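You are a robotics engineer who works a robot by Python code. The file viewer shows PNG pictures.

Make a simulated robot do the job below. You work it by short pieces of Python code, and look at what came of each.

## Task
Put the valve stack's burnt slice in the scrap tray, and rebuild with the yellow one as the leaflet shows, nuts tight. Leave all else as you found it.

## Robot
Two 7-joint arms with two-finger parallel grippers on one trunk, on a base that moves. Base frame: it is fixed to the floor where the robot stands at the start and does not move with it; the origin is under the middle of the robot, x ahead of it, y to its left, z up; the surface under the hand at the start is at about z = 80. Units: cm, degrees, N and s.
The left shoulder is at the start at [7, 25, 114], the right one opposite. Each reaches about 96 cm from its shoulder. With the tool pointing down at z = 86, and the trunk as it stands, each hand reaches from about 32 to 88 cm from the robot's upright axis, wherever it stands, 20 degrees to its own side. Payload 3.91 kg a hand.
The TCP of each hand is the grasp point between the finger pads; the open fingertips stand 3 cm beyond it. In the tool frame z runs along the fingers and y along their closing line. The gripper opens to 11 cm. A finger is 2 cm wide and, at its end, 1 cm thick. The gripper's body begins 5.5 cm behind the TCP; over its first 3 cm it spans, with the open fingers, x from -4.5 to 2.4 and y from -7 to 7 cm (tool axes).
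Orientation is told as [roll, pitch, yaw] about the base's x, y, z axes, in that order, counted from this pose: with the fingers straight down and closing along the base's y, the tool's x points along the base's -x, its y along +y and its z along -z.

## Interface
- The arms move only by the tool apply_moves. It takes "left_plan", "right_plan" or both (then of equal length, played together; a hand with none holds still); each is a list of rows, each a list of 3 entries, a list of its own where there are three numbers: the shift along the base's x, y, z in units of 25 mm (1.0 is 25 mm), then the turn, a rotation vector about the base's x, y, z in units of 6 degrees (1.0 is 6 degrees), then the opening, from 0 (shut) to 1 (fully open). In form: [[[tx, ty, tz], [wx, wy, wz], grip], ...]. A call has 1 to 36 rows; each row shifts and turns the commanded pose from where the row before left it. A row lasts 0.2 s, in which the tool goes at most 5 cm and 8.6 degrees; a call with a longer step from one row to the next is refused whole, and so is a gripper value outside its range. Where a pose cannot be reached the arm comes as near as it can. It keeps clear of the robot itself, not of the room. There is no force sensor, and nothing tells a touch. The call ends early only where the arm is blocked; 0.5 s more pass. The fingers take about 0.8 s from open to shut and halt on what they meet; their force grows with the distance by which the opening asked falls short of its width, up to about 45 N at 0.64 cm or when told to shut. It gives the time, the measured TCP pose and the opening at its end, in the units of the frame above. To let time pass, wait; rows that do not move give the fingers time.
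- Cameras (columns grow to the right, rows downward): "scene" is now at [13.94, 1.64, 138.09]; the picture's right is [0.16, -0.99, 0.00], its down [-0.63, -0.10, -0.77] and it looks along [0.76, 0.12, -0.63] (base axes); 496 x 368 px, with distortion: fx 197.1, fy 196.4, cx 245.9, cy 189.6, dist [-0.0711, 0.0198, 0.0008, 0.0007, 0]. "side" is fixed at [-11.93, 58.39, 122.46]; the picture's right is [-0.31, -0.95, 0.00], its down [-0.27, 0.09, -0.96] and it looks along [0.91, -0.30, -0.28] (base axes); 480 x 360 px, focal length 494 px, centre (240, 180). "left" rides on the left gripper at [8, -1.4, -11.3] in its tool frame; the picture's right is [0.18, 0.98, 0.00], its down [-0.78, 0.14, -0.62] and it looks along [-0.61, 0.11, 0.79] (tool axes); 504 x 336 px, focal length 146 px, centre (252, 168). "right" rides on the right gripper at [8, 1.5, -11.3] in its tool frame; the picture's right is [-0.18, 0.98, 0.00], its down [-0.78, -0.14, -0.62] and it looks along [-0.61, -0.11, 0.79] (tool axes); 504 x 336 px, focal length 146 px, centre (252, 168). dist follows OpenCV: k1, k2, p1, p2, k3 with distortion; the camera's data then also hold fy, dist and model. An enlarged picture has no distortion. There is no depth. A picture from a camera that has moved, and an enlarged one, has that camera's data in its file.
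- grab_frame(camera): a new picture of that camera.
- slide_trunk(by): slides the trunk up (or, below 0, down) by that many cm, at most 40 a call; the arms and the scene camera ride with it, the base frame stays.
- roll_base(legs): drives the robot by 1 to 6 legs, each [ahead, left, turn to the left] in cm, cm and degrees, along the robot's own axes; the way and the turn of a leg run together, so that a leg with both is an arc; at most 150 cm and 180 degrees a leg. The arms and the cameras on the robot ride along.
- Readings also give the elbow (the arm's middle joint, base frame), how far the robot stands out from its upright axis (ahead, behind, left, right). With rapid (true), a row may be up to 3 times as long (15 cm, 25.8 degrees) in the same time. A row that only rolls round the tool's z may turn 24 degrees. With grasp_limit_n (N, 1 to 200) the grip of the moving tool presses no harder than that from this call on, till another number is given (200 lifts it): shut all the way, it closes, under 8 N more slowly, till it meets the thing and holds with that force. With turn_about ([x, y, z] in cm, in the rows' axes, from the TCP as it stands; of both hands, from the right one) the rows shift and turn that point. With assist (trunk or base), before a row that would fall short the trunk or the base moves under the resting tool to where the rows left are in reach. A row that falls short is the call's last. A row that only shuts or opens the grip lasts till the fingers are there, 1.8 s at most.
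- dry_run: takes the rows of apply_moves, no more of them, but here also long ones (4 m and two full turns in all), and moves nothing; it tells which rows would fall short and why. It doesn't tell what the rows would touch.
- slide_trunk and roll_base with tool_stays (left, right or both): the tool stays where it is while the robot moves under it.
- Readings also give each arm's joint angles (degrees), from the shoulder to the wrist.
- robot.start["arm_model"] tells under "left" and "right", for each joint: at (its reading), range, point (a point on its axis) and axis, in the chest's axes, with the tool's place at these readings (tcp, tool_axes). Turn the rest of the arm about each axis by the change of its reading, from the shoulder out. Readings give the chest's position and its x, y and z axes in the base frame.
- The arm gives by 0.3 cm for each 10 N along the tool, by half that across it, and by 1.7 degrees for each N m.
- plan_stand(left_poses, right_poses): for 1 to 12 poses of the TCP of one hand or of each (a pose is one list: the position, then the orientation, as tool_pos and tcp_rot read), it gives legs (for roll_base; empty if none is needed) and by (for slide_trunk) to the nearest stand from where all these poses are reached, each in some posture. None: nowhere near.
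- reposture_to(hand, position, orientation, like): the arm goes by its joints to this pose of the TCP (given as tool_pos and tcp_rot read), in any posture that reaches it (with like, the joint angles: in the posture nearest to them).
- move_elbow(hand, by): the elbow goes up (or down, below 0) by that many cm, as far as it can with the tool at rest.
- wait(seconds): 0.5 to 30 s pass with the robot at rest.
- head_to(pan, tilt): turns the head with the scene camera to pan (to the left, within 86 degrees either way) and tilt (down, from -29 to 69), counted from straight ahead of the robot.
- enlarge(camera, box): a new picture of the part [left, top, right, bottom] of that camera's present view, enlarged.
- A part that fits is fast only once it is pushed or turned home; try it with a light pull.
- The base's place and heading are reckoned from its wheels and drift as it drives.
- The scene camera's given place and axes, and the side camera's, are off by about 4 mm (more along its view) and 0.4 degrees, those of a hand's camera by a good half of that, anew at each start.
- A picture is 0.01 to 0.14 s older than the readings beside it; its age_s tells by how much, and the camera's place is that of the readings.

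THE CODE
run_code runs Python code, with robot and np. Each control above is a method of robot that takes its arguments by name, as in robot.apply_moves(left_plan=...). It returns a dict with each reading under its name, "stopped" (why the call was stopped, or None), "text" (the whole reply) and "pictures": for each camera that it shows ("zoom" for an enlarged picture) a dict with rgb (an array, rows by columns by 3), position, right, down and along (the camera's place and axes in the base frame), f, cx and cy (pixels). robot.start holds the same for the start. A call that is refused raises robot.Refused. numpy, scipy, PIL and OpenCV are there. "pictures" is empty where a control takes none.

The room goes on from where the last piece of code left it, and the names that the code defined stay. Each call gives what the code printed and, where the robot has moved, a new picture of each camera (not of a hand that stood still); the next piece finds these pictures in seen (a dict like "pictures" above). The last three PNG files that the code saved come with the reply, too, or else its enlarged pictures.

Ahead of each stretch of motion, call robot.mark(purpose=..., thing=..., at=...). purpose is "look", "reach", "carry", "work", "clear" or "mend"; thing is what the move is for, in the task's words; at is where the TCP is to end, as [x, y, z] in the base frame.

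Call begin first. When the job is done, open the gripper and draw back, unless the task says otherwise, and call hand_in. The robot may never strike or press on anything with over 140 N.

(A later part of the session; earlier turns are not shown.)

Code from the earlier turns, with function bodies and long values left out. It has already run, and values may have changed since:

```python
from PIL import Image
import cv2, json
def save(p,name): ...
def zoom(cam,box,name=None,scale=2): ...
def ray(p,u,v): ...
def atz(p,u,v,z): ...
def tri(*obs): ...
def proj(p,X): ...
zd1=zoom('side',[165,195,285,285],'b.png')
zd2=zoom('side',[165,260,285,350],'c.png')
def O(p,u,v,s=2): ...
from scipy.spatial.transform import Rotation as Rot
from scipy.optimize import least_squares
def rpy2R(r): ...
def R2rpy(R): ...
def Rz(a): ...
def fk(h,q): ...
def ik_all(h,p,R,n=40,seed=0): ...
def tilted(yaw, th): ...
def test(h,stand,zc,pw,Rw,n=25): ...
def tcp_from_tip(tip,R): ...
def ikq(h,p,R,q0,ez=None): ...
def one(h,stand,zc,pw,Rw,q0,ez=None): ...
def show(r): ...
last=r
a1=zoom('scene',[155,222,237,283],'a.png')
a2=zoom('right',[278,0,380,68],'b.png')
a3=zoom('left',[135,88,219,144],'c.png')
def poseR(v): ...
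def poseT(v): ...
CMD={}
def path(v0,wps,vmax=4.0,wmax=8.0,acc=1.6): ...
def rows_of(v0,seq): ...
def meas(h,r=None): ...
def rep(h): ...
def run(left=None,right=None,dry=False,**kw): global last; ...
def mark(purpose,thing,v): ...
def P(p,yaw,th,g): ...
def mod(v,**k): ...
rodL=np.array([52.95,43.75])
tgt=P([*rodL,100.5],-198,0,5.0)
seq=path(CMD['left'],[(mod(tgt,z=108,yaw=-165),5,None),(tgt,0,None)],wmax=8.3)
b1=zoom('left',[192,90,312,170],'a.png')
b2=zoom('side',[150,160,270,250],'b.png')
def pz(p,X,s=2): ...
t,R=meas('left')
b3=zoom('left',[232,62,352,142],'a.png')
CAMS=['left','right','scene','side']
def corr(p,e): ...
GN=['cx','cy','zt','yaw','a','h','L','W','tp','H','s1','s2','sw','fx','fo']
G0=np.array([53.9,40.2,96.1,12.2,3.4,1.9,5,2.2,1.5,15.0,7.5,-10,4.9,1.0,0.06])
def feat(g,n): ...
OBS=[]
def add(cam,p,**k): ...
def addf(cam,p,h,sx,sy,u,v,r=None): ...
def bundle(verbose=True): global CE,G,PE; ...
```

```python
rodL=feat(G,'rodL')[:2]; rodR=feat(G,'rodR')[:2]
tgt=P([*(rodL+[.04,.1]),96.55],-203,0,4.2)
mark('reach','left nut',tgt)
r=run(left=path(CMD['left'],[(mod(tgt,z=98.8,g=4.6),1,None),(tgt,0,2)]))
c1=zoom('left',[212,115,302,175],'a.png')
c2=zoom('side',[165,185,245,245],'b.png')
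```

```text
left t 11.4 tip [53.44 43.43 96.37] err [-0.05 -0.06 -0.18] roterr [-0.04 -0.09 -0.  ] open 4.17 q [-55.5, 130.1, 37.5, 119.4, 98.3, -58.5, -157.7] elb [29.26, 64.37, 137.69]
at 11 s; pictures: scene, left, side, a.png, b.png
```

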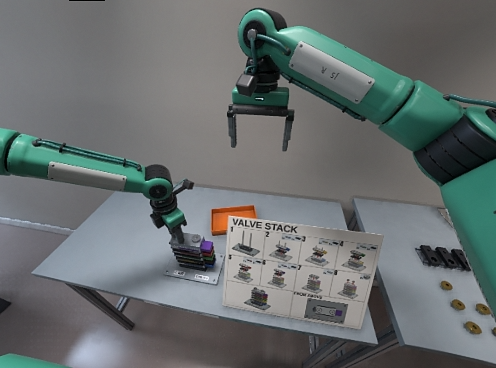

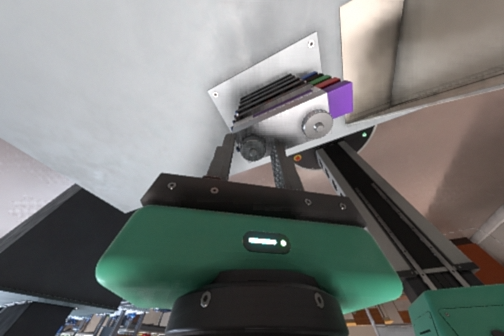

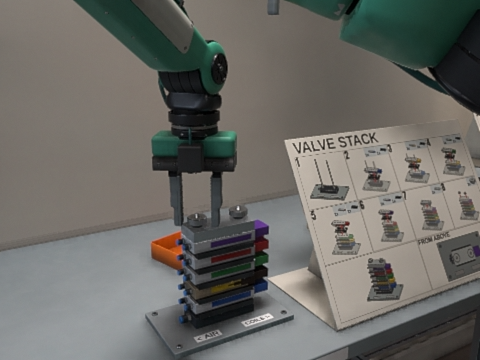

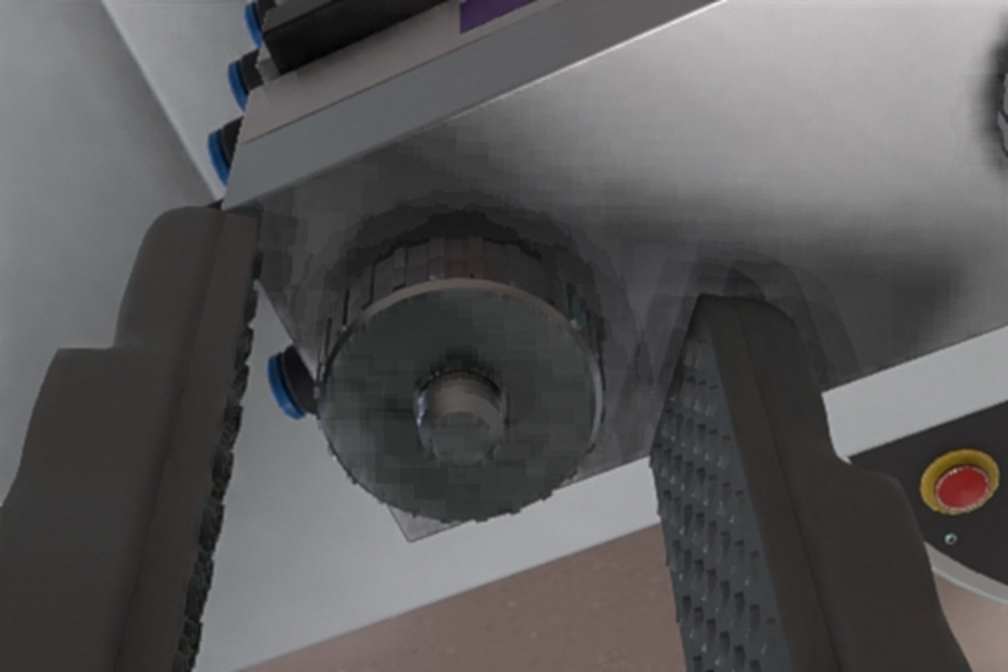

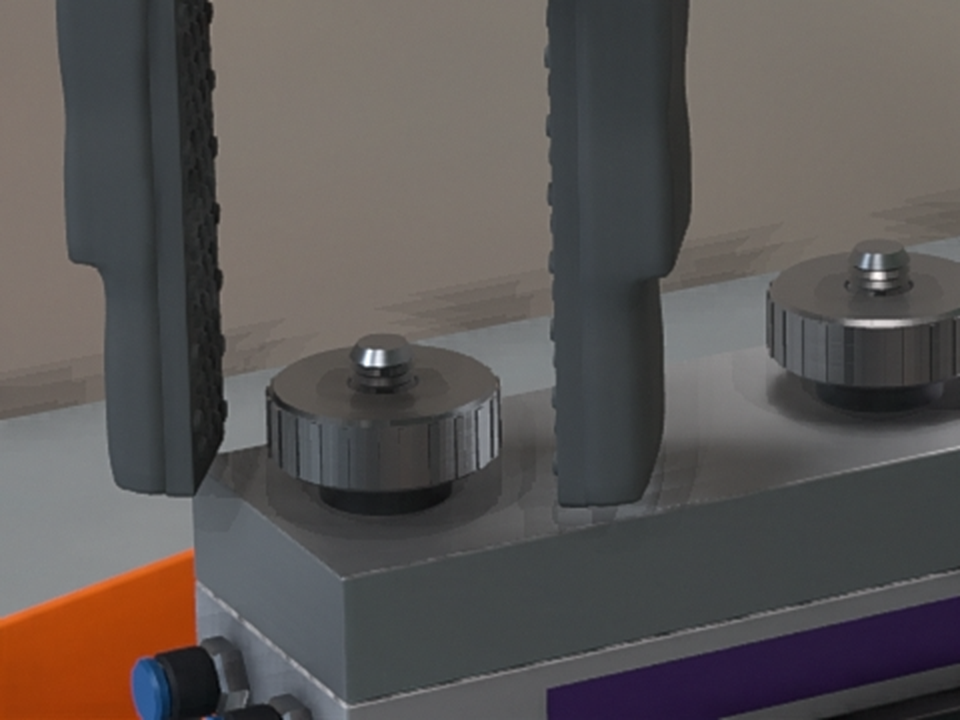

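```python
add('left',c1,rodL=(460,436),BL=(223,209),FL=(411,541))
addf('left',c1,'left',1,-1,256,218);addf('left',c1,'left',1,1,700,296);addf('left',c1,'left',-1,1,651,455)
addf('side',c2,'left',-1,-1,193,497);addf('side',c2,'left',-1,1,561,505)
bundle()
def twist(v0,dyaw,dz,g,step=22.):
    n=int(np.ceil(abs(dyaw)/step)); 
    return [mod(v0,dyaw=dyaw*k/n,dz=dz*k/n,g=g) for k in range(1,n+1)]
v=mod(CMD['left'],g=0)
mark('work','left nut',v)
r=run(left=[v]+twist(v,176,0.15,0))
c3=zoom('left',[212,115,302,175],'a.png')
c4=zoom('side',[165,185,245,245],'b.png')
```

```text
left [-0.07  0.06 -0.14 -0.28 -0.15 -0.18]
right [-0.08  0.05  0.42  0.08 -0.07  0.03]
scene [ 0.24 -0.28  0.63 -0.05  0.12 -0.02]
side [-0.21 -0.15  0.01  0.03  0.29  0.1 ]
{'cx': (54.11, 0.02), 'cy': (40.1, 0.02), 'zt': (96.12, 0.03), 'yaw': (11.54, 0.15), 'a': (3.42, 0.02), 'h': (1.9, 0.03), 'L': (4.98, 0.02), 'W': (2.17, 0.01), 'tp': (1.61, 0.05), 'H': (15.12, 0.07), 's1': (8.82, 0.04), 's2': (-8.82, 0.05), 'sw': (4.8, 0.02), 'fx': (0.97, 0.02), 'fo': (0.11, 0.02)}
rms 1.5341973877794586 [('left', 'rodL', [-3.0, 4.0]), ('side', 'f', [4.0, -2.0]), ('side', 'f', [4.0, -3.0])]
rods [53.42 43.45 98.02] [54.79 36.75 98.02]
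left t 13.9 tip [53.23 43.59 96.46] err [-0.27  0.11 -0.24] roterr [0.05 0.09 0.3 ] open 2.69 q [-49.9, 136.0, 28.7, 119.6, 102.7, -51.3, 17.2] elb [30.5, 61.93, 141.53]
at 14 s; pictures: scene, left, side, a.png, b.png
```

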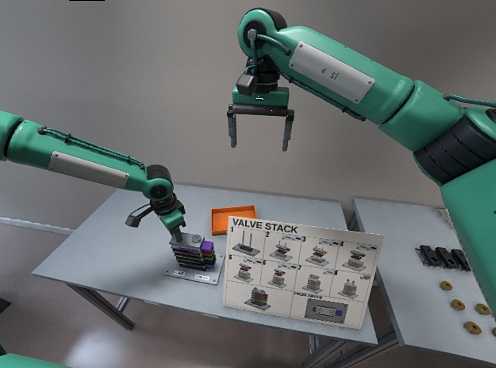

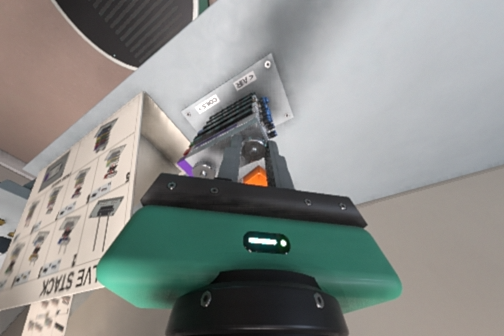

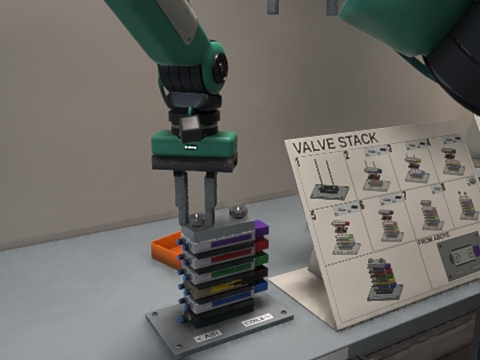

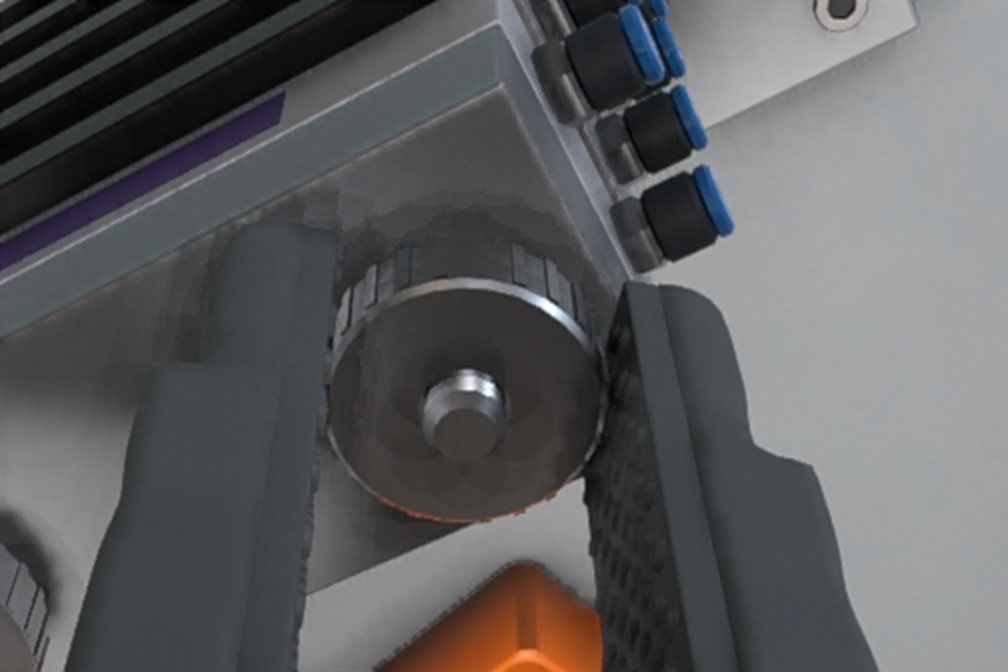

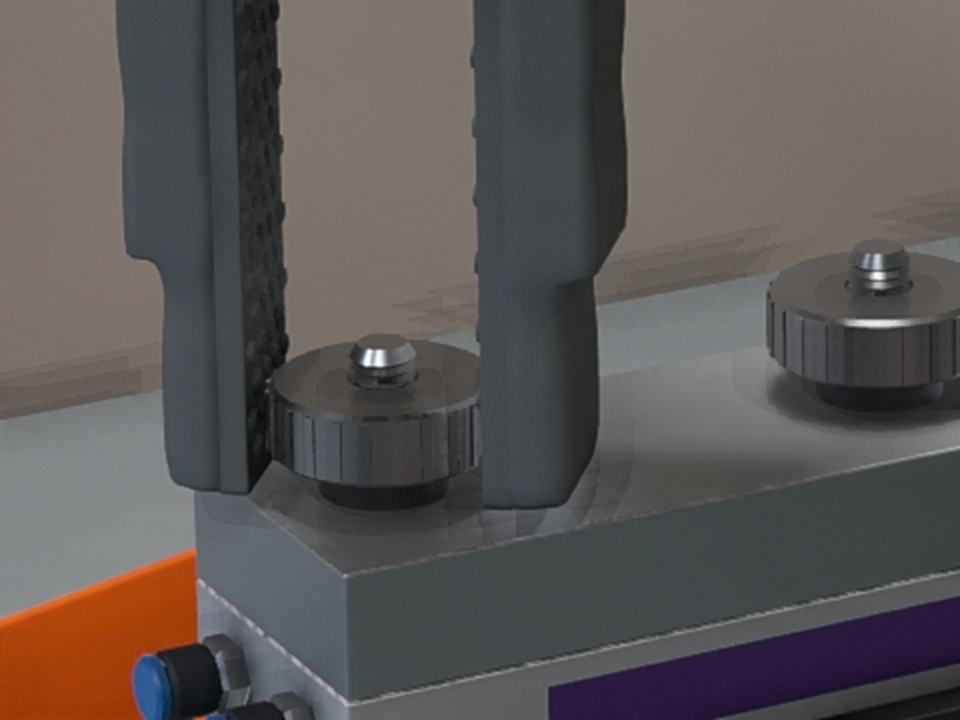

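```python
v=CMD['left']
r=run(left=twist(v,148,0.03,0))
c5=zoom('left',[212,115,302,175],'a.png')
c6=zoom('side',[165,185,245,245],'b.png')
n0=zoom('side',[182,205,212,228],'c.png')
```

```text
left t 15.7 tip [53.35 43.39 96.61] err [-0.14 -0.09 -0.12] roterr [-0.1   0.17  0.2 ] open 2.69 q [-48.0, 139.2, 24.9, 119.3, 105.8, -47.6, 163.4] elb [31.16, 60.87, 143.16]
at 16 s; pictures: scene, left, side, a.png, b.png, c.png
```

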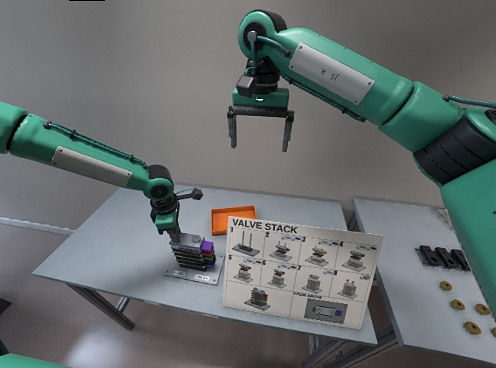

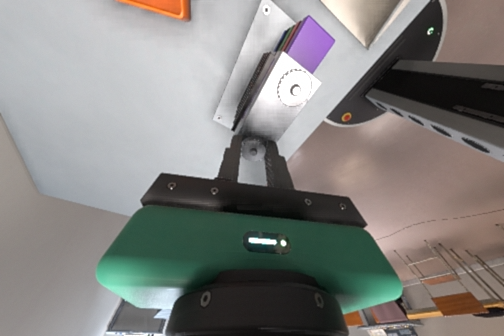

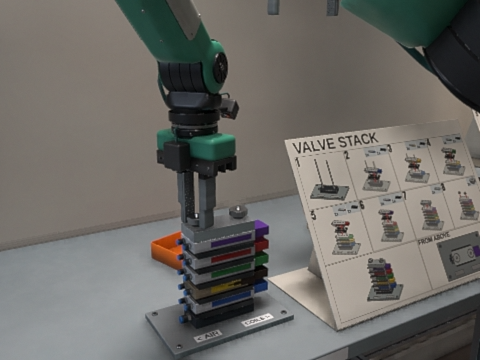

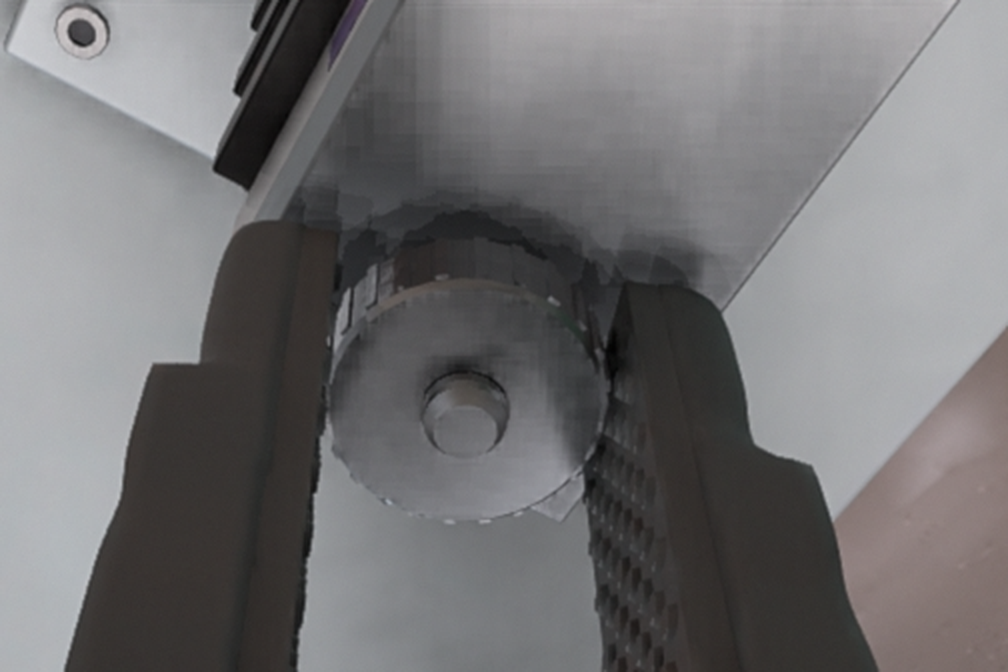

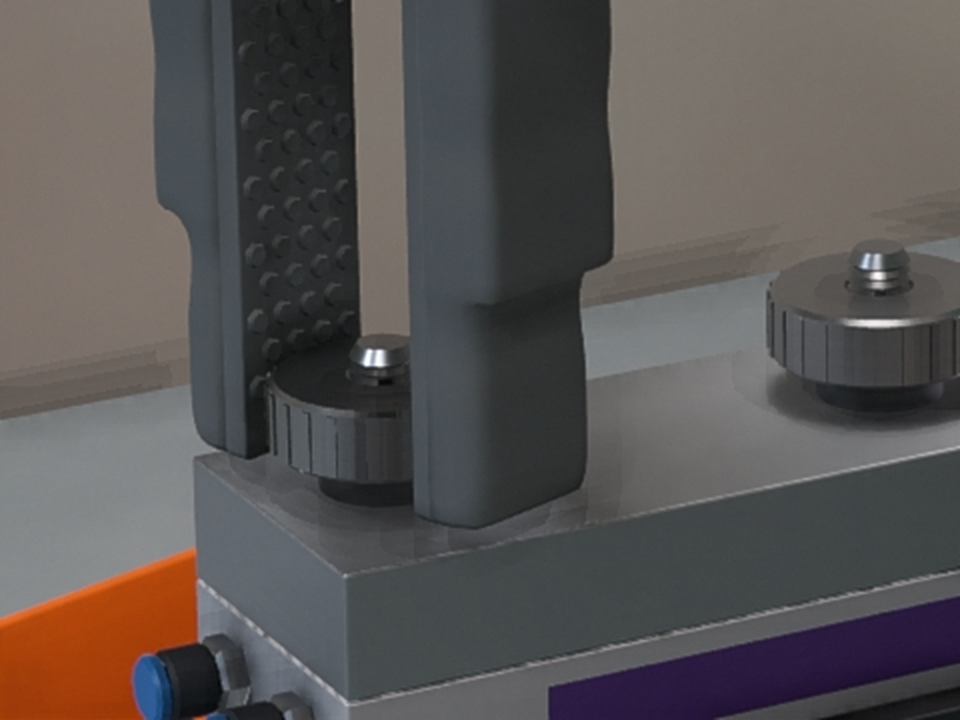

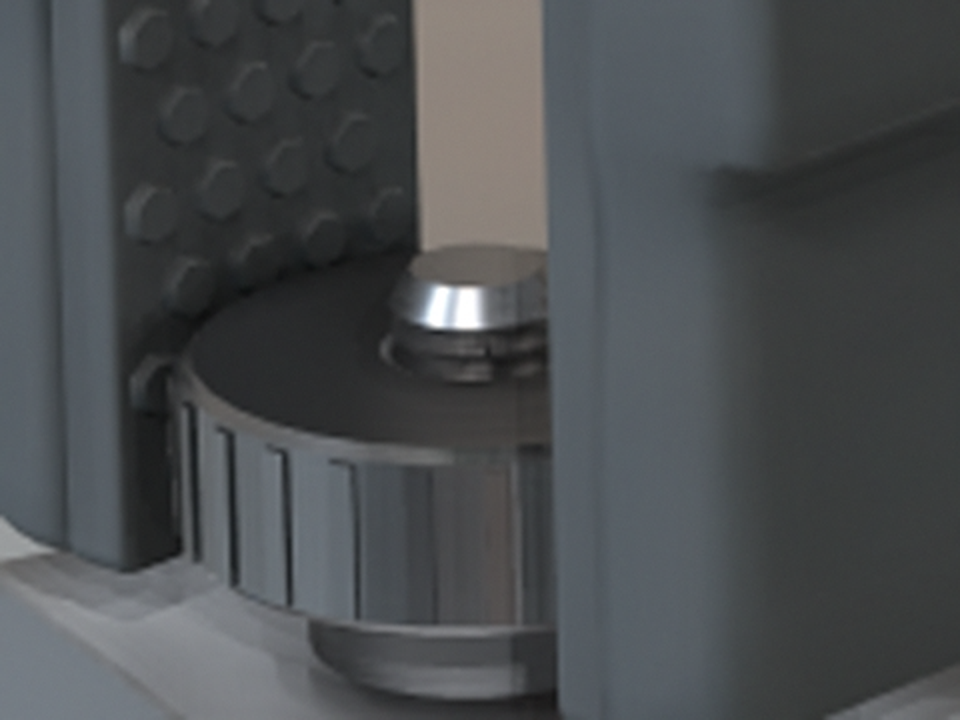

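```python
YA,YB=-203,121
def unscrew(xy,z,bias=0.3):
    v=CMD['left']; o=mod(v,g=3.9)
    back=twist(o,YA-v[3],z-v[2],3.9,step=23.5)
    for k,b in enumerate(back): b[:2]=v[:2]+(xy-v[:2])*(k+1)/len(back)
    c=mod(back[-1],g=0)
    return run(left=[o]+back+[c]+twist(c,YB-YA,0.11+bias,0,step=23.5))
cL=np.array([53.45,43.5])
r=unscrew(cL,96.70)
n1=zoom('side',[165,185,245,245],'b.png')
```

```text
left t 23.0 tip [53.37 43.46 96.7 ] err [-0.08 -0.04 -0.41] roterr [-0.36  0.02  0.3 ] open 2.69 q [-47.9, 137.8, 26.0, 119.6, 105.2, -49.0, 163.7] elb [30.49, 61.04, 143.11]
at 23 s; pictures: scene, side, b.png
```

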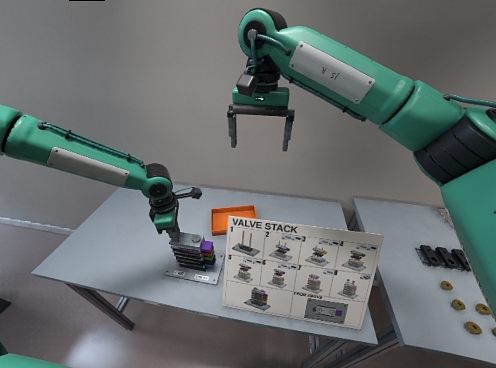

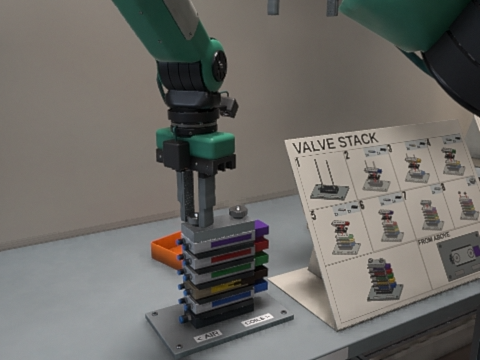

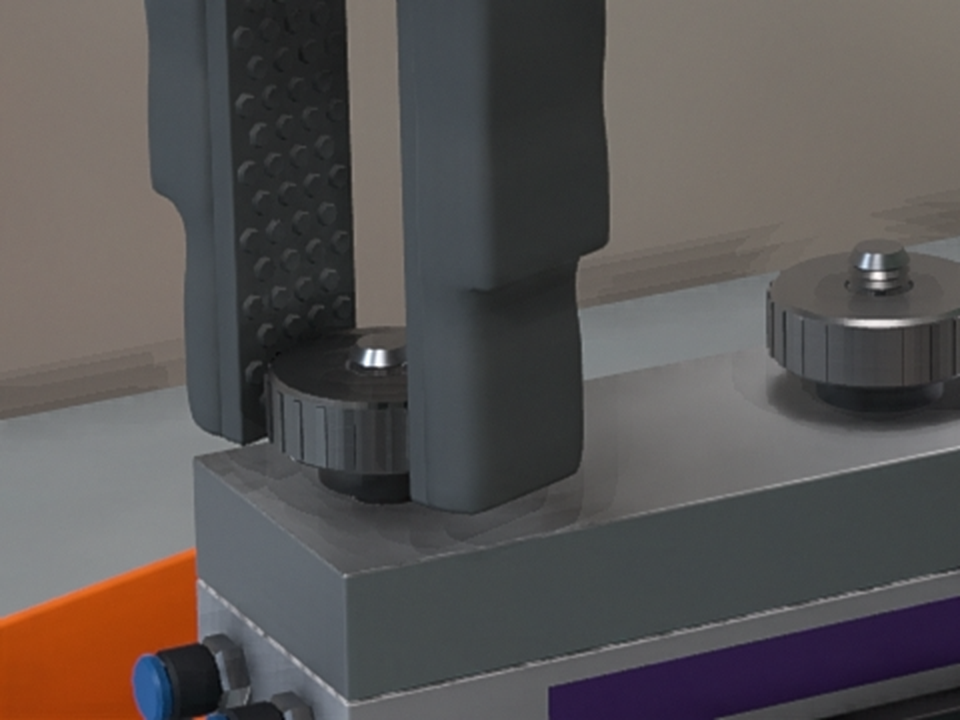

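```python
def strip(pics,name,box=(150,280,600,560)):
    ims=[np.array(Image.fromarray(p['rgb']).resize((960,720),Image.LANCZOS).crop(box)) for p in pics]
    Image.fromarray(np.hstack(ims)).save(name)
kL=2; shots=[n1]
for i in range(2):
    r=unscrew(cL,96.6+0.11*kL); kL+=1
    shots.append(zoom('side',[165,185,245,245]))
    if r['stopped'] or meas('left')[0][2]-CMD['left'][2]>-0.25: break
strip(shots,'b.png'); print(kL)
```

```text
left t 30.3 tip [53.48 43.42 96.93] err [ 0.03 -0.08 -0.3 ] roterr [-0.27  0.07  0.2 ] open 2.69 q [-47.3, 138.8, 24.9, 119.6, 106.2, -47.9, 163.1] elb [30.86, 60.31, 143.26] 
left t 37.6 tip [53.34 43.41 96.98] err [-0.11 -0.09 -0.36] roterr [-0.19  0.12  0.5 ] open 2.69 q [-48.0, 137.5, 26.5, 119.7, 105.0, -49.6, 164.0] elb [30.6, 60.87, 142.79] 
4
at 38 s; pictures: scene, side, b.png
```

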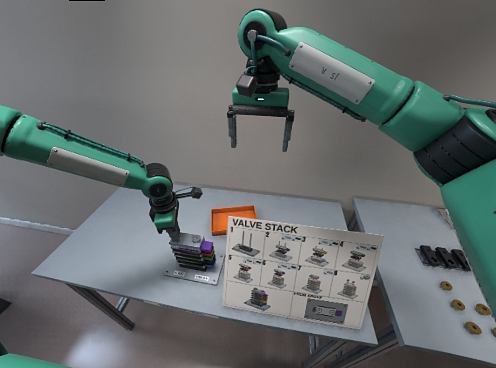

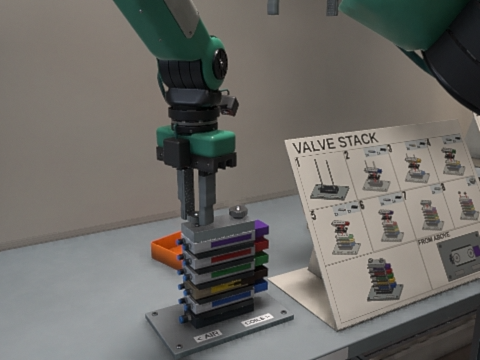

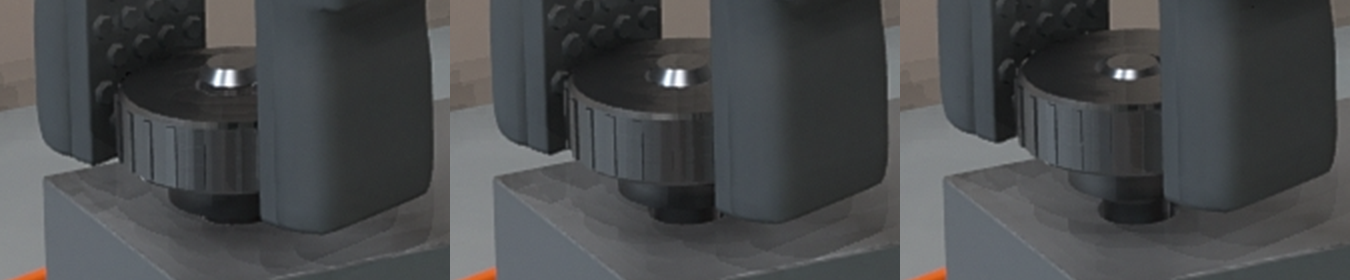

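```python
def edge_v(p,u0=345,u1=395,lo=330,hi=500):
    g=np.array(Image.fromarray(p['rgb']).resize((960,720),Image.LANCZOS)).astype(float).mean(2)[:,u0:u1].mean(1)
    return g
def shift(p,q,box):
    a=np.array(Image.fromarray(p['rgb']).resize((960,720),Image.LANCZOS).convert('L')); b=np.array(Image.fromarray(q['rgb']).resize((960,720),Image.LANCZOS).convert('L'))
    l,t,rr,bb=box; m=cv2.matchTemplate(b[t-60:bb+20,l-10:rr+10],a[t:bb,l:rr],cv2.TM_CCOEFF_NORMED); _,s,_,loc=cv2.minMaxLoc(m); return loc[0]-10,loc[1]-60,round(s,2)
print(shift(shots[0],shots[1],(170,380,260,445)),shift(shots[1],shots[2],(170,371,260,436)))
shots=shots[-1:]
for i in range(3):
    r=unscrew(cL,96.6+0.11*kL); kL+=1
    shots.append(zoom('side',[165,185,245,245]))
    o=-9*(kL-3); s=shift(shots[-2],shots[-1],(170,380+o,260,445+o)); print(s)
    if r['stopped'] or meas('left')[0][2]-CMD['left'][2]>-0.22 or s[1]<-17: break
strip(shots[-3:],'b.png',(150,240,600,560)); print(kL)
```

```text
(5, -11, 0.99) (-2, -12, 0.99)
left t 44.9 tip [53.45 43.37 97.57] err [-0.   -0.13  0.12] roterr [-0.24  0.21  0.2 ] open 2.69 q [-47.0, 138.1, 25.8, 119.4, 106.5, -49.4, 162.6] elb [30.4, 60.72, 143.43] 
(-5, -37, 0.93)
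5
at 45 s; pictures: scene, left, side, b.png
```

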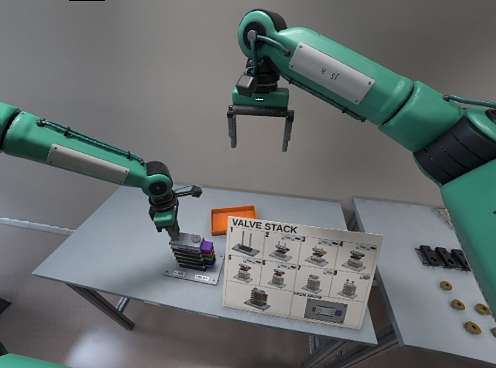

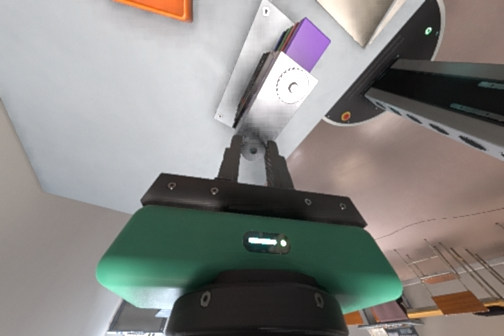

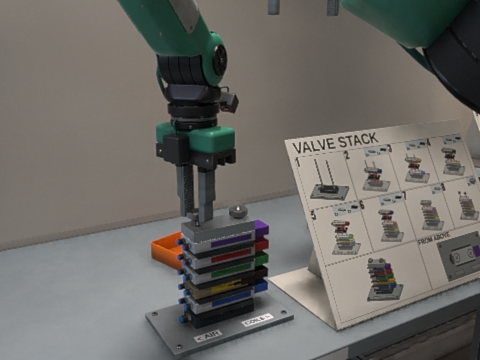

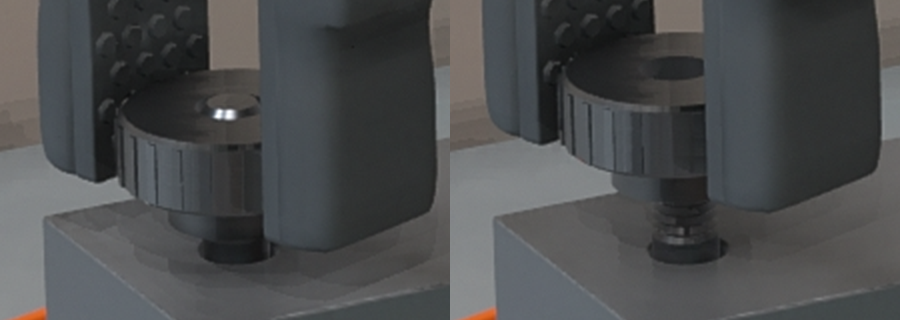

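```python
e1=zoom('side',[140,300,220,360],'a.png')
e2=zoom('side',[235,280,315,340],'b.png')
e3=zoom('left',[212,115,302,175],'c.png')
```

```text
at 45 s; pictures: a.png, b.png, c.png
```

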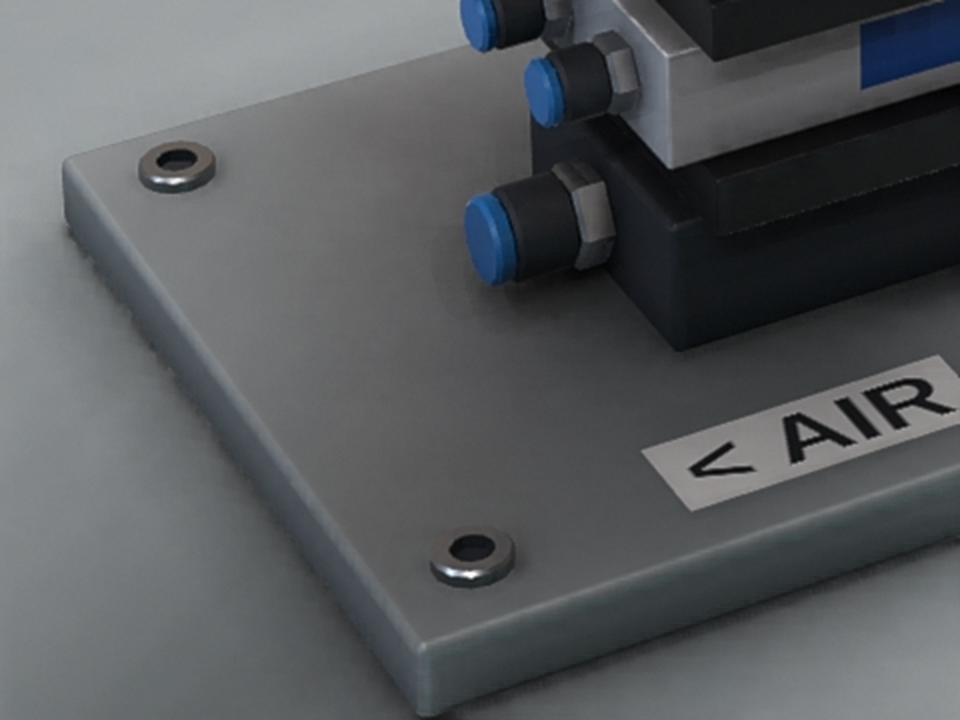

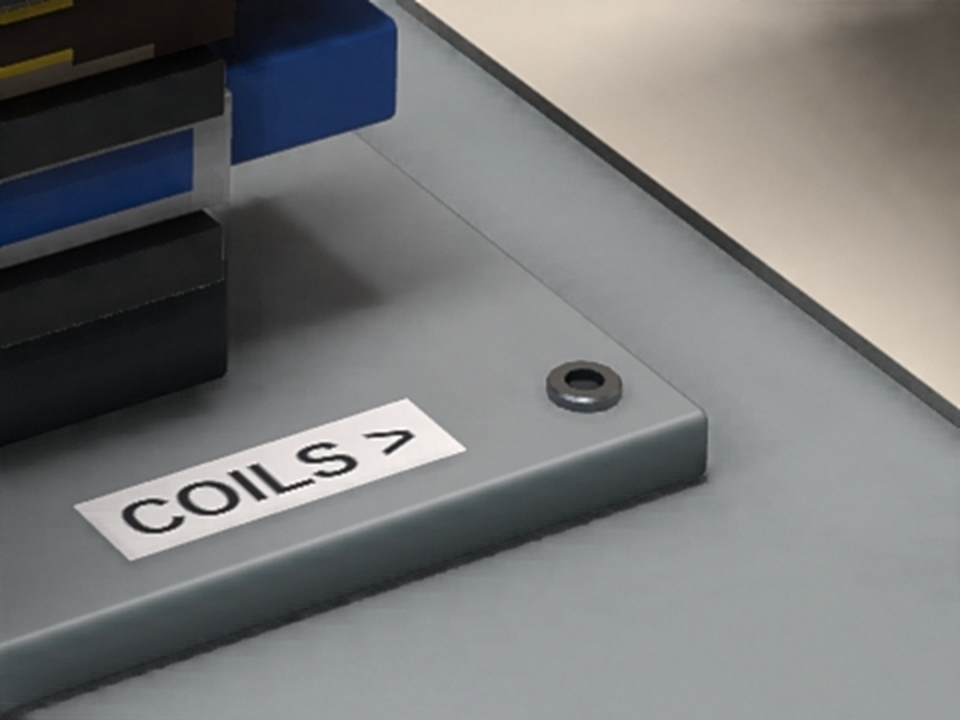

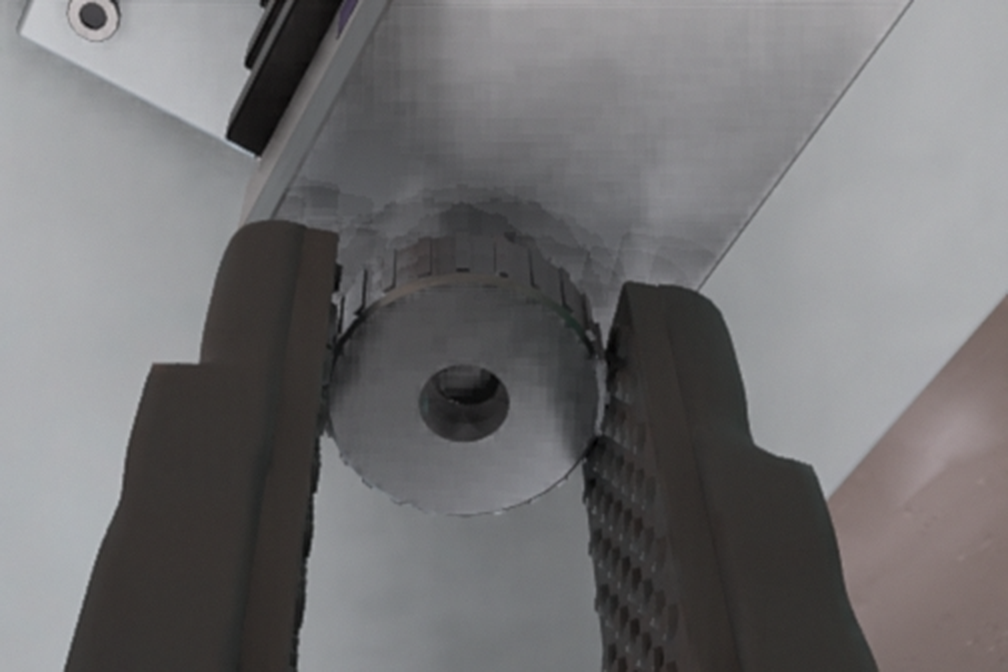

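```python
add('left',c3,rodL=(464,433),FL=(499,83),FLb=(497,22))
add('left',c5,rodL=(464,430),FL=(562,521),sBL=(83,31))
add('side',e1,sFL=(472,549),sBL=(177,161),baseFL=(680,350)); add('side',e2,sFR=(584,379),baseFR=(226,376))
bundle()
def toS(X): return Rz(G[3]).T@(np.array(X)-[G[0],G[1],0])
def frS(w,s,z): return Rz(G[3])@np.array([w,s,z])+[G[0],G[1],0]
def onplane(cam,p,u,v,axis,val):
    o,d=ray(*O(corr(p,CE[cam]),u,v)); o=toS(o); d=Rz(G[3]).T@d
    return o+d*(val-o[axis])/d[axis]
print('base plate', onplane('side',e1,427,643,0,-6.0),onplane('side',e1,429,719,0,-6.0),onplane('side',e2,707,411,0,-6.0),onplane('side',e2,707,477,0,-6.0))
for n,p,u,v in [('plate top',zd1,230,304),('purple top',zd1,232,390),('purple bot',zd1,234,472),('red top',zd1,236,515),('red bot',zd1,238,597),('green top',zd1,240,638),('green bot',zd1,241,717),('burnt top',zd2,243,238),('burnt bot',zd2,245,317),('blue top',zd2,247,355),('blue bot',zd2,249,433)]:
    print(n,onplane('side',p,u,v,0,-G[7]))
for n,p,u,v in [('g3 top',zd1,266,478),('g3 bot',zd1,267,519),('g3 topR',zd1,711,376),('g2 top',zd1,269,601),('g2 bot',zd1,270,641),('g1 top',zd2,272,203),('g1 bot',zd2,273,242),('g0 top',zd2,275,321),('g0 bot',zd2,276,359)]:
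    print(n,onplane('side',p,u,v,0,-2.6))
for u,v in [(783,111),(728,423),(358,213),(341,503)]: print(onplane('right',a2,u,v,2,92.95))
```

```text
left [-0.11  0.03 -0.12 -0.32 -0.13 -0.16]
right [-0.08  0.04  0.44  0.09 -0.05  0.03]
scene [ 0.25 -0.29  0.66 -0.06  0.09 -0.02]
side [-0.3  -0.15  0.13  0.02  0.36  0.15]
{'cx': (54.1, 0.02), 'cy': (40.11, 0.02), 'zt': (96.13, 0.03), 'yaw': (11.56, 0.14), 'a': (3.42, 0.02), 'h': (1.88, 0.03), 'L': (4.97, 0.02), 'W': (2.17, 0.01), 'tp': (1.61, 0.04), 'H': (15.13, 0.07), 's1': (8.83, 0.04), 's2': (-8.81, 0.04), 'sw': (4.81, 0.02), 'fx': (0.97, 0.02), 'fo': (0.11, 0.02)}
rms 1.5179856768749622 [('left', 'rodL', [-2.0, 4.0]), ('side', 'f', [4.0, -2.0]), ('side', 'f', [4.0, -4.0])]
rods [53.42 43.47 98.01] [54.79 36.76 98.01]
base plate [-6.    9.91 80.83] [-6.    9.93 79.83] [-6.   -9.94 80.81] [-6.   -9.98 79.83]
plate top [-2.17  4.96 96.15]
purple top [-2.17  4.97 94.53]
purple bot [-2.17  4.97 92.97]
red top [-2.17  4.96 92.14]
red bot [-2.17  4.97 90.55]
green top [-2.17  4.95 89.74]
green bot [-2.17  4.98 88.18]
burnt top [-2.17  4.96 87.36]
burnt bot [-2.17  4.97 85.76]
blue top [-2.17  4.95 84.98]
blue bot [-2.17  4.96 83.38]
g3 top [-2.6   4.56 92.93]
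g3 bot [-2.6   4.56 92.15]
g3 topR [-2.6  -4.61 92.88]
g2 top [-2.6   4.57 90.56]
g2 bot [-2.6   4.57 89.77]
g1 top [-2.6   4.57 88.15]
g1 bot [-2.6   4.57 87.38]
g0 top [-2.6   4.58 85.78]
g0 bot [-2.6   4.58 85.01]
[-2.66  4.56 92.95]
[ 2.71  4.61 92.95]
[-2.64 -4.62 92.95]
[ 2.64 -4.6  92.95]
at 45 s; pictures: none, as the robot has not moved
```

```python
ZT=79.83
nutL=frS(10.5,17,0)[:2]; nutR=frS(10.5,23,0)[:2]
v=CMD['left']; tgt=P([*nutL,80.42],-20,0,0)
seq=path(v,[(mod(v,z=100.8),1.0,1.5),(P([*(0.25*v[:2]+.75*nutL),100.5],60,0,0),6,None),(mod(tgt,z=88,yaw=-5),3,None),(mod(tgt,z=81.6),.5,None),(tgt,0,1)],wmax=8.3)
mark('carry','left nut',tgt)
r=run(left=seq)
f1=zoom('left',[212,115,302,175],'a.png')
f2=zoom('side',[0,240,160,360],'b.png')
```

```text
left t 49.4 tip [60.68 58.79 83.07] err [-0.3  -0.09  2.65] roterr [-0.06 -0.19  4.  ] open 2.69 q [-65.6, 146.7, 10.4, 88.3, 133.8, -31.9, -13.6] elb [39.18, 58.06, 136.24]
at 49 s; pictures: scene, left, side, a.png, b.png
```

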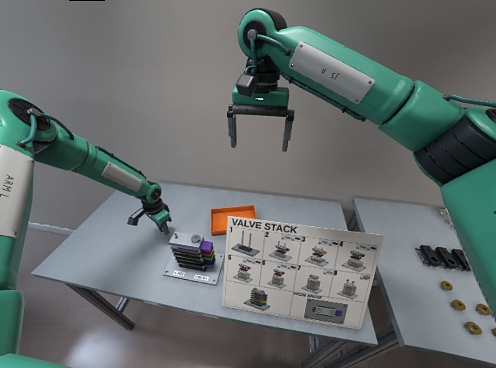

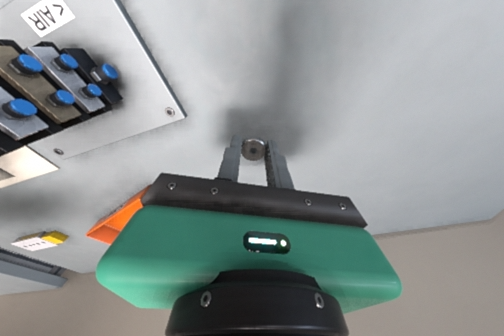

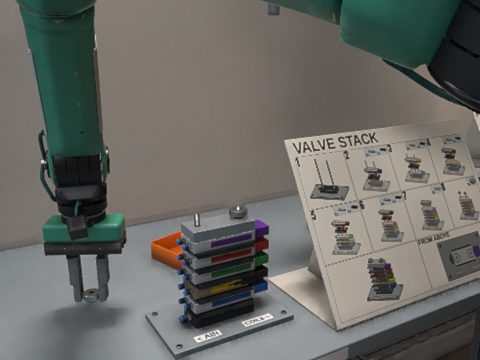

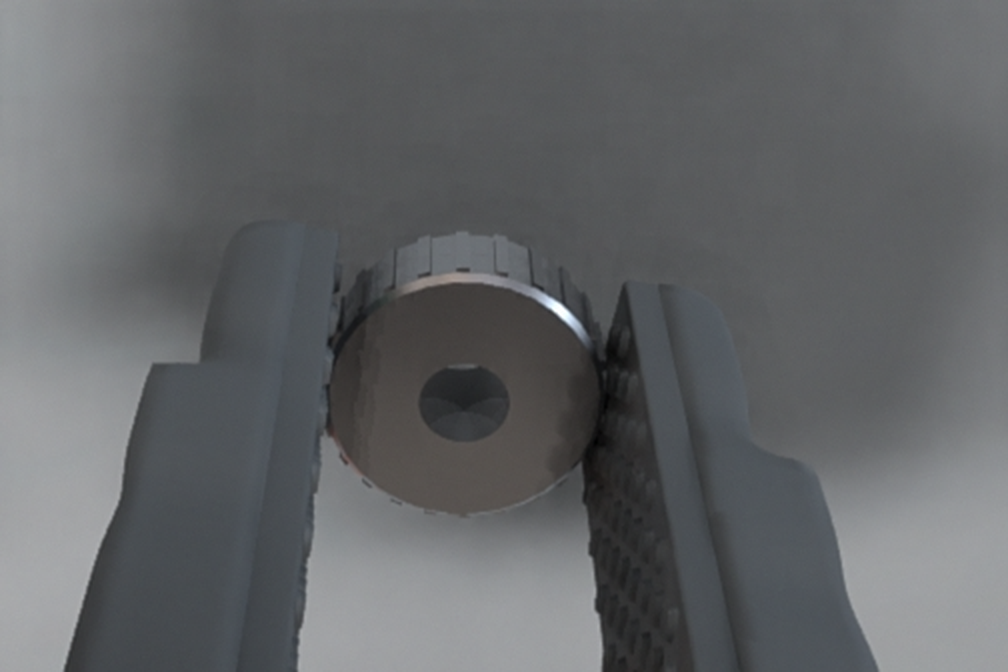

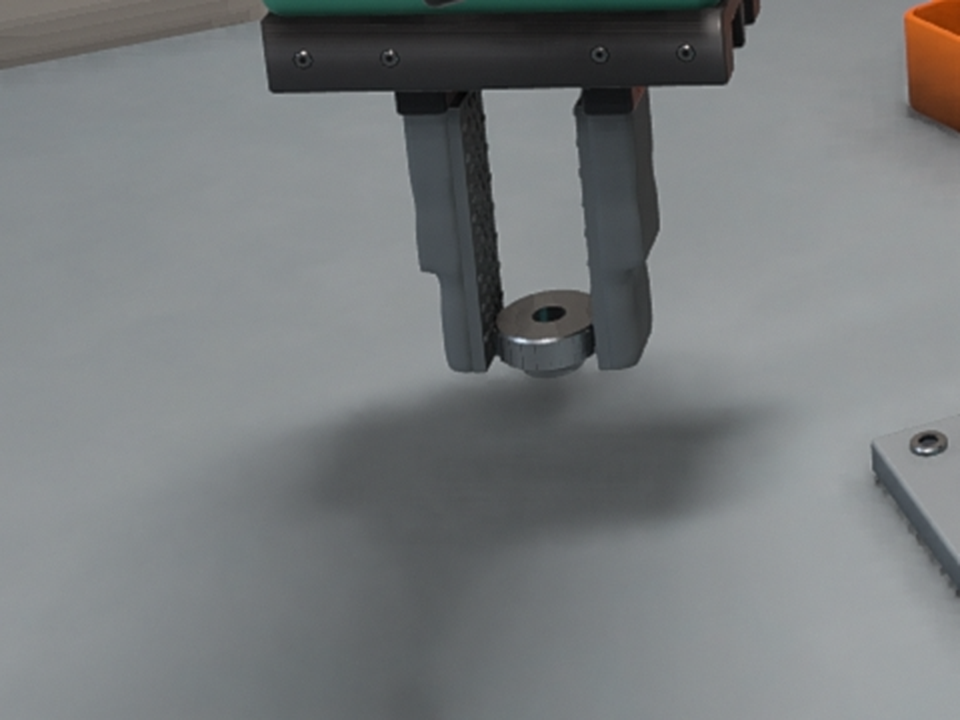

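```python
print(last['text'])
print([np.round(s,1).tolist() for s in seq[-7:]])
ch=np.array(last['chest position']); Rc=np.array(last['chest axes']).T; print(Rc)
Rc=Rz(11.9)
q=np.array(last['left_joint angles'])
def posture(v,q0,ez,h='left'):
    q,e=ikq(h,Rc.T@(poseT(v)-ch),Rc.T@poseR(v),np.array(q0,float),ez-ch[2]); return np.round(q),round(e,2),np.round(fk(h,q)[2][3]@Rc.T+ch)
for ez in [132,128,124,120,116]:
    print(ez,posture(tgt,q,ez),posture(tgt,[110,40,-140,88,110,-40,-13],ez))
for nm,v in [('burnt',P(frS(0,1,86.8),101.6,40,5)),('above',P(frS(0,1,101),101.6,40,5)),('pile',P(frS(0,23,81),101.6,40,5))]:
    for ez in [132,124,116]: print(nm,ez,posture(v,[-40,120,20,100,130,-40,100],ez),posture(v,[90,67,-125,106,129,-40,99],ez))
```

```text
time_s: 49.4
left_tool_pos: [60.67, 58.79, 86.07]
left_tcp_rot: [0.0, -0.2, -16.0]
left_opening: 2.69
left_joint angles: [-65.6, 146.7, 10.4, 88.3, 133.8, -31.9, -13.6]
left_elbow: [39.18, 58.06, 136.24]
left hand out of reach, approached as far as the arm can: row 20 (row 20: joint 1, 2 at its end (1 is at the shoulder); short by 0.4 cm and 1.0 degrees)
right_tool_pos: [66.67, 21.4, 128.67]
right_tcp_rot: [-0.2, 0.1, 12.0]
right_opening: 10.98
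right_joint angles: [104.8, 6.4, -73.9, 76.3, -79.3, 110.4, -106.2]
right_elbow: [61.33, -13.19, 134.56]
left joints allow a turn about the tool's z of: [160.0, -180.0]
trunk travel left (down, up): [-67.5, 26.5]
robot x, y, heading: [11.07, 4.29, 11.9]
stands out: [65.3, 29.0, 54.3, 35.2]
chest position: [11.86, 4.65, 123.82]
chest axes: [[0.9782, 0.2076, -0.005], [-0.2076, 0.9782, -0.0005], [0.0048, 0.0016, 1.0]]
head pan, tilt: [9.2, 39.2]
[[60.4, 57.8, 91.6, 13.9, 0.0, 0.0], [60.7, 58.2, 90.1, 6.0, 0.0, 0.0], [60.9, 58.7, 88.5, -2.0, 0.0, 0.0], [61.0, 58.9, 85.9, -9.9, 0.0, 0.0], [61.0, 58.9, 83.0, -16.8, 0.0, 0.0], [61.0, 58.9, 81.2, -20.0, 0.0, 0.0], [61.0, 58.9, 80.4, -20.0, 0.0, 0.0]]
[[ 0.98 -0.21  0.  ]
 [ 0.21  0.98  0.  ]
 [-0.01 -0.    1.  ]]
132 (array([-66., 147.,   8.,  90., 135., -26., -18.]), np.float64(2.39), array([ 40.,  58., 136.])) (array([ 102.,   46., -147.,   85.,  108.,  -44.,   -6.]), np.float64(0.0), array([ 35.,  64., 129.]))
128 (array([-66., 147.,   8.,  90., 135., -26., -18.]), np.float64(2.39), array([ 40.,  58., 136.])) (array([ 101.,   47., -145.,   85.,  107.,  -45.,   -5.]), np.float64(0.0), array([ 35.,  64., 128.]))
124 (array([-66., 147.,   8.,  90., 135., -26., -18.]), np.float64(2.39), array([ 40.,  58., 136.])) (array([  93.,   53., -129.,   85.,   96.,  -54.,   -3.]), np.float64(0.0), array([ 32.,  66., 124.]))
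120 (array([-66., 147.,   8.,  90., 135., -26., -18.]), np.float64(2.39), array([ 40.,  58., 136.])) (array([  82.,   56., -112.,   85.,   88.,  -61.,   -2.]), np.float64(0.0), array([ 29.,  67., 120.]))
116 (array([-66., 147.,   8.,  90., 135., -26., -18.]), np.float64(2.39), array([ 40.,  58., 136.])) (array([ 71.,  58., -94.,  85.,  81., -68.,  -3.]), np.float64(0.0), array([ 28.,  67., 116.]))
burnt 132 (array([-66., 128.,  22., 107., 164., -29.,  72.]), np.float64(0.35), array([ 30.,  66., 132.])) (array([ 107.,   59., -147.,  106.,  148.,  -32.,   85.]), np.float64(0.0), array([ 27.,  68., 129.]))
burnt 124 (array([-66., 128.,  22., 107., 164., -29.,  72.]), np.float64(0.35), array([ 30.,  66., 132.])) (array([  94.,   66., -127.,  106.,  131.,  -39.,   98.]), np.float64(0.0), array([ 23.,  69., 124.]))
burnt 116 (array([-66., 128.,  22., 107., 164., -29.,  72.]), np.float64(0.35), array([ 30.,  66., 132.])) (array([ 60.,  70., -85., 106., 113., -51., 108.]), np.float64(0.0), array([ 19.,  69., 116.]))
above 132 (array([-55., 112.,  38., 114., 137., -48., 105.]), np.float64(0.0), array([ 20.,  69., 132.])) (array([ 124.,   68., -142.,  114.,  136.,  -48.,  106.]), np.float64(0.0), array([ 20.,  69., 132.]))
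above 124 (array([-66., 109.,  52., 114., 130., -52., 110.]), np.float64(0.0), array([ 19.,  70., 129.])) (array([  92.,   74., -103.,  114.,  123.,  -58.,  116.]), np.float64(0.0), array([ 18.,  70., 124.]))
above 116 (array([-66., 109.,  52., 114., 130., -52., 110.]), np.float64(0.0), array([ 19.,  70., 129.])) (array([ 52.,  72., -55., 114., 112., -69., 122.]), np.float64(0.0), array([ 17.,  69., 116.]))
pile 132 (array([-66., 115.,  13.,  86., 164., -47.,  54.]), np.float64(2.93), array([ 22.,  69., 129.])) (array([  98.,   67., -147.,   77.,  160.,  -56.,   55.]), np.float64(0.0), array([ 22.,  69., 125.]))
pile 124 (array([-66., 115.,  13.,  86., 164., -47.,  54.]), np.float64(2.93), array([ 22.,  69., 129.])) (array([  95.,   69., -142.,   77.,  156.,  -57.,   57.]), np.float64(0.0), array([ 21.,  70., 124.]))
pile 116 (array([-66., 115.,  13.,  86., 164., -47.,  54.]), np.float64(2.93), array([ 22.,  69., 129.])) (array([ 52.,  74., -81.,  77., 131., -66.,  72.]), np.float64(0.0), array([ 15.,  70., 116.]))
at 49 s; pictures: none, as the robot has not moved
```

```python
def sync(h,th=0):
    t,R=meas(h); y=CMD[h][3]+np.degrees(Rot.from_matrix(R@poseR(CMD[h]).T).as_rotvec())[2]
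    CMD[h]=np.r_[t,y,CMD[h][4],CMD[h][5]]
mark('carry','left nut',tgt)
last=robot.slide_trunk(by=-4,tool_stays='left'); print(last['text'])
sync('left'); CMD['right'][2]-=4; print(CMD)
v=CMD['left']; tgt=mod(v,z=80.45)
r=run(left=path(v,[(tgt,0,1.2)]))
f2=zoom('side',[50,270,130,330],'b.png')
```

```text
time_s: 50.6
left_tool_pos: [60.67, 58.8, 86.08]
left_tcp_rot: [0.0, -0.1, -16.0]
left_opening: 2.69
left_joint angles: [-60.5, 146.0, 9.8, 90.5, 133.6, -35.1, -13.3]
left_elbow: [37.74, 58.4, 134.96]
right_tool_pos: [66.6, 21.51, 124.63]
right_tcp_rot: [-0.2, 0.1, 12.0]
right_opening: 10.98
right_joint angles: [104.5, 6.5, -73.7, 76.5, -79.6, 110.4, -106.1]
right_elbow: [61.53, -13.36, 130.74]
trunk travel left (down, up): [-63.5, 30.5]
robot x, y, heading: [11.07, 4.3, 11.9]
stands out: [65.4, 29.0, 54.9, 35.2]
chest position: [11.74, 4.75, 120.21]
chest axes: [[0.9783, 0.2073, -0.0045], [-0.2073, 0.9783, -0.0014], [0.0041, 0.0023, 1.0]]
head pan, tilt: [9.2, 39.2]
{'left': array([ 60.68,  58.8 ,  83.08, -16.  ,   0.  ,   0.  ]), 'right': array([ 66.64,  21.45, 121.58,  12.  ,   0.  ,  11.  ])}
left t 51.6 tip [60.93 58.62 80.47] err [ 0.25 -0.18  0.02] roterr [-0.03 -0.1   0.  ] open 2.69 q [-64.8, 143.7, 14.0, 88.9, 127.6, -35.4, -9.6] elb [37.77, 59.3, 132.09]
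at 52 s; pictures: scene, right, left, side, b.png
```

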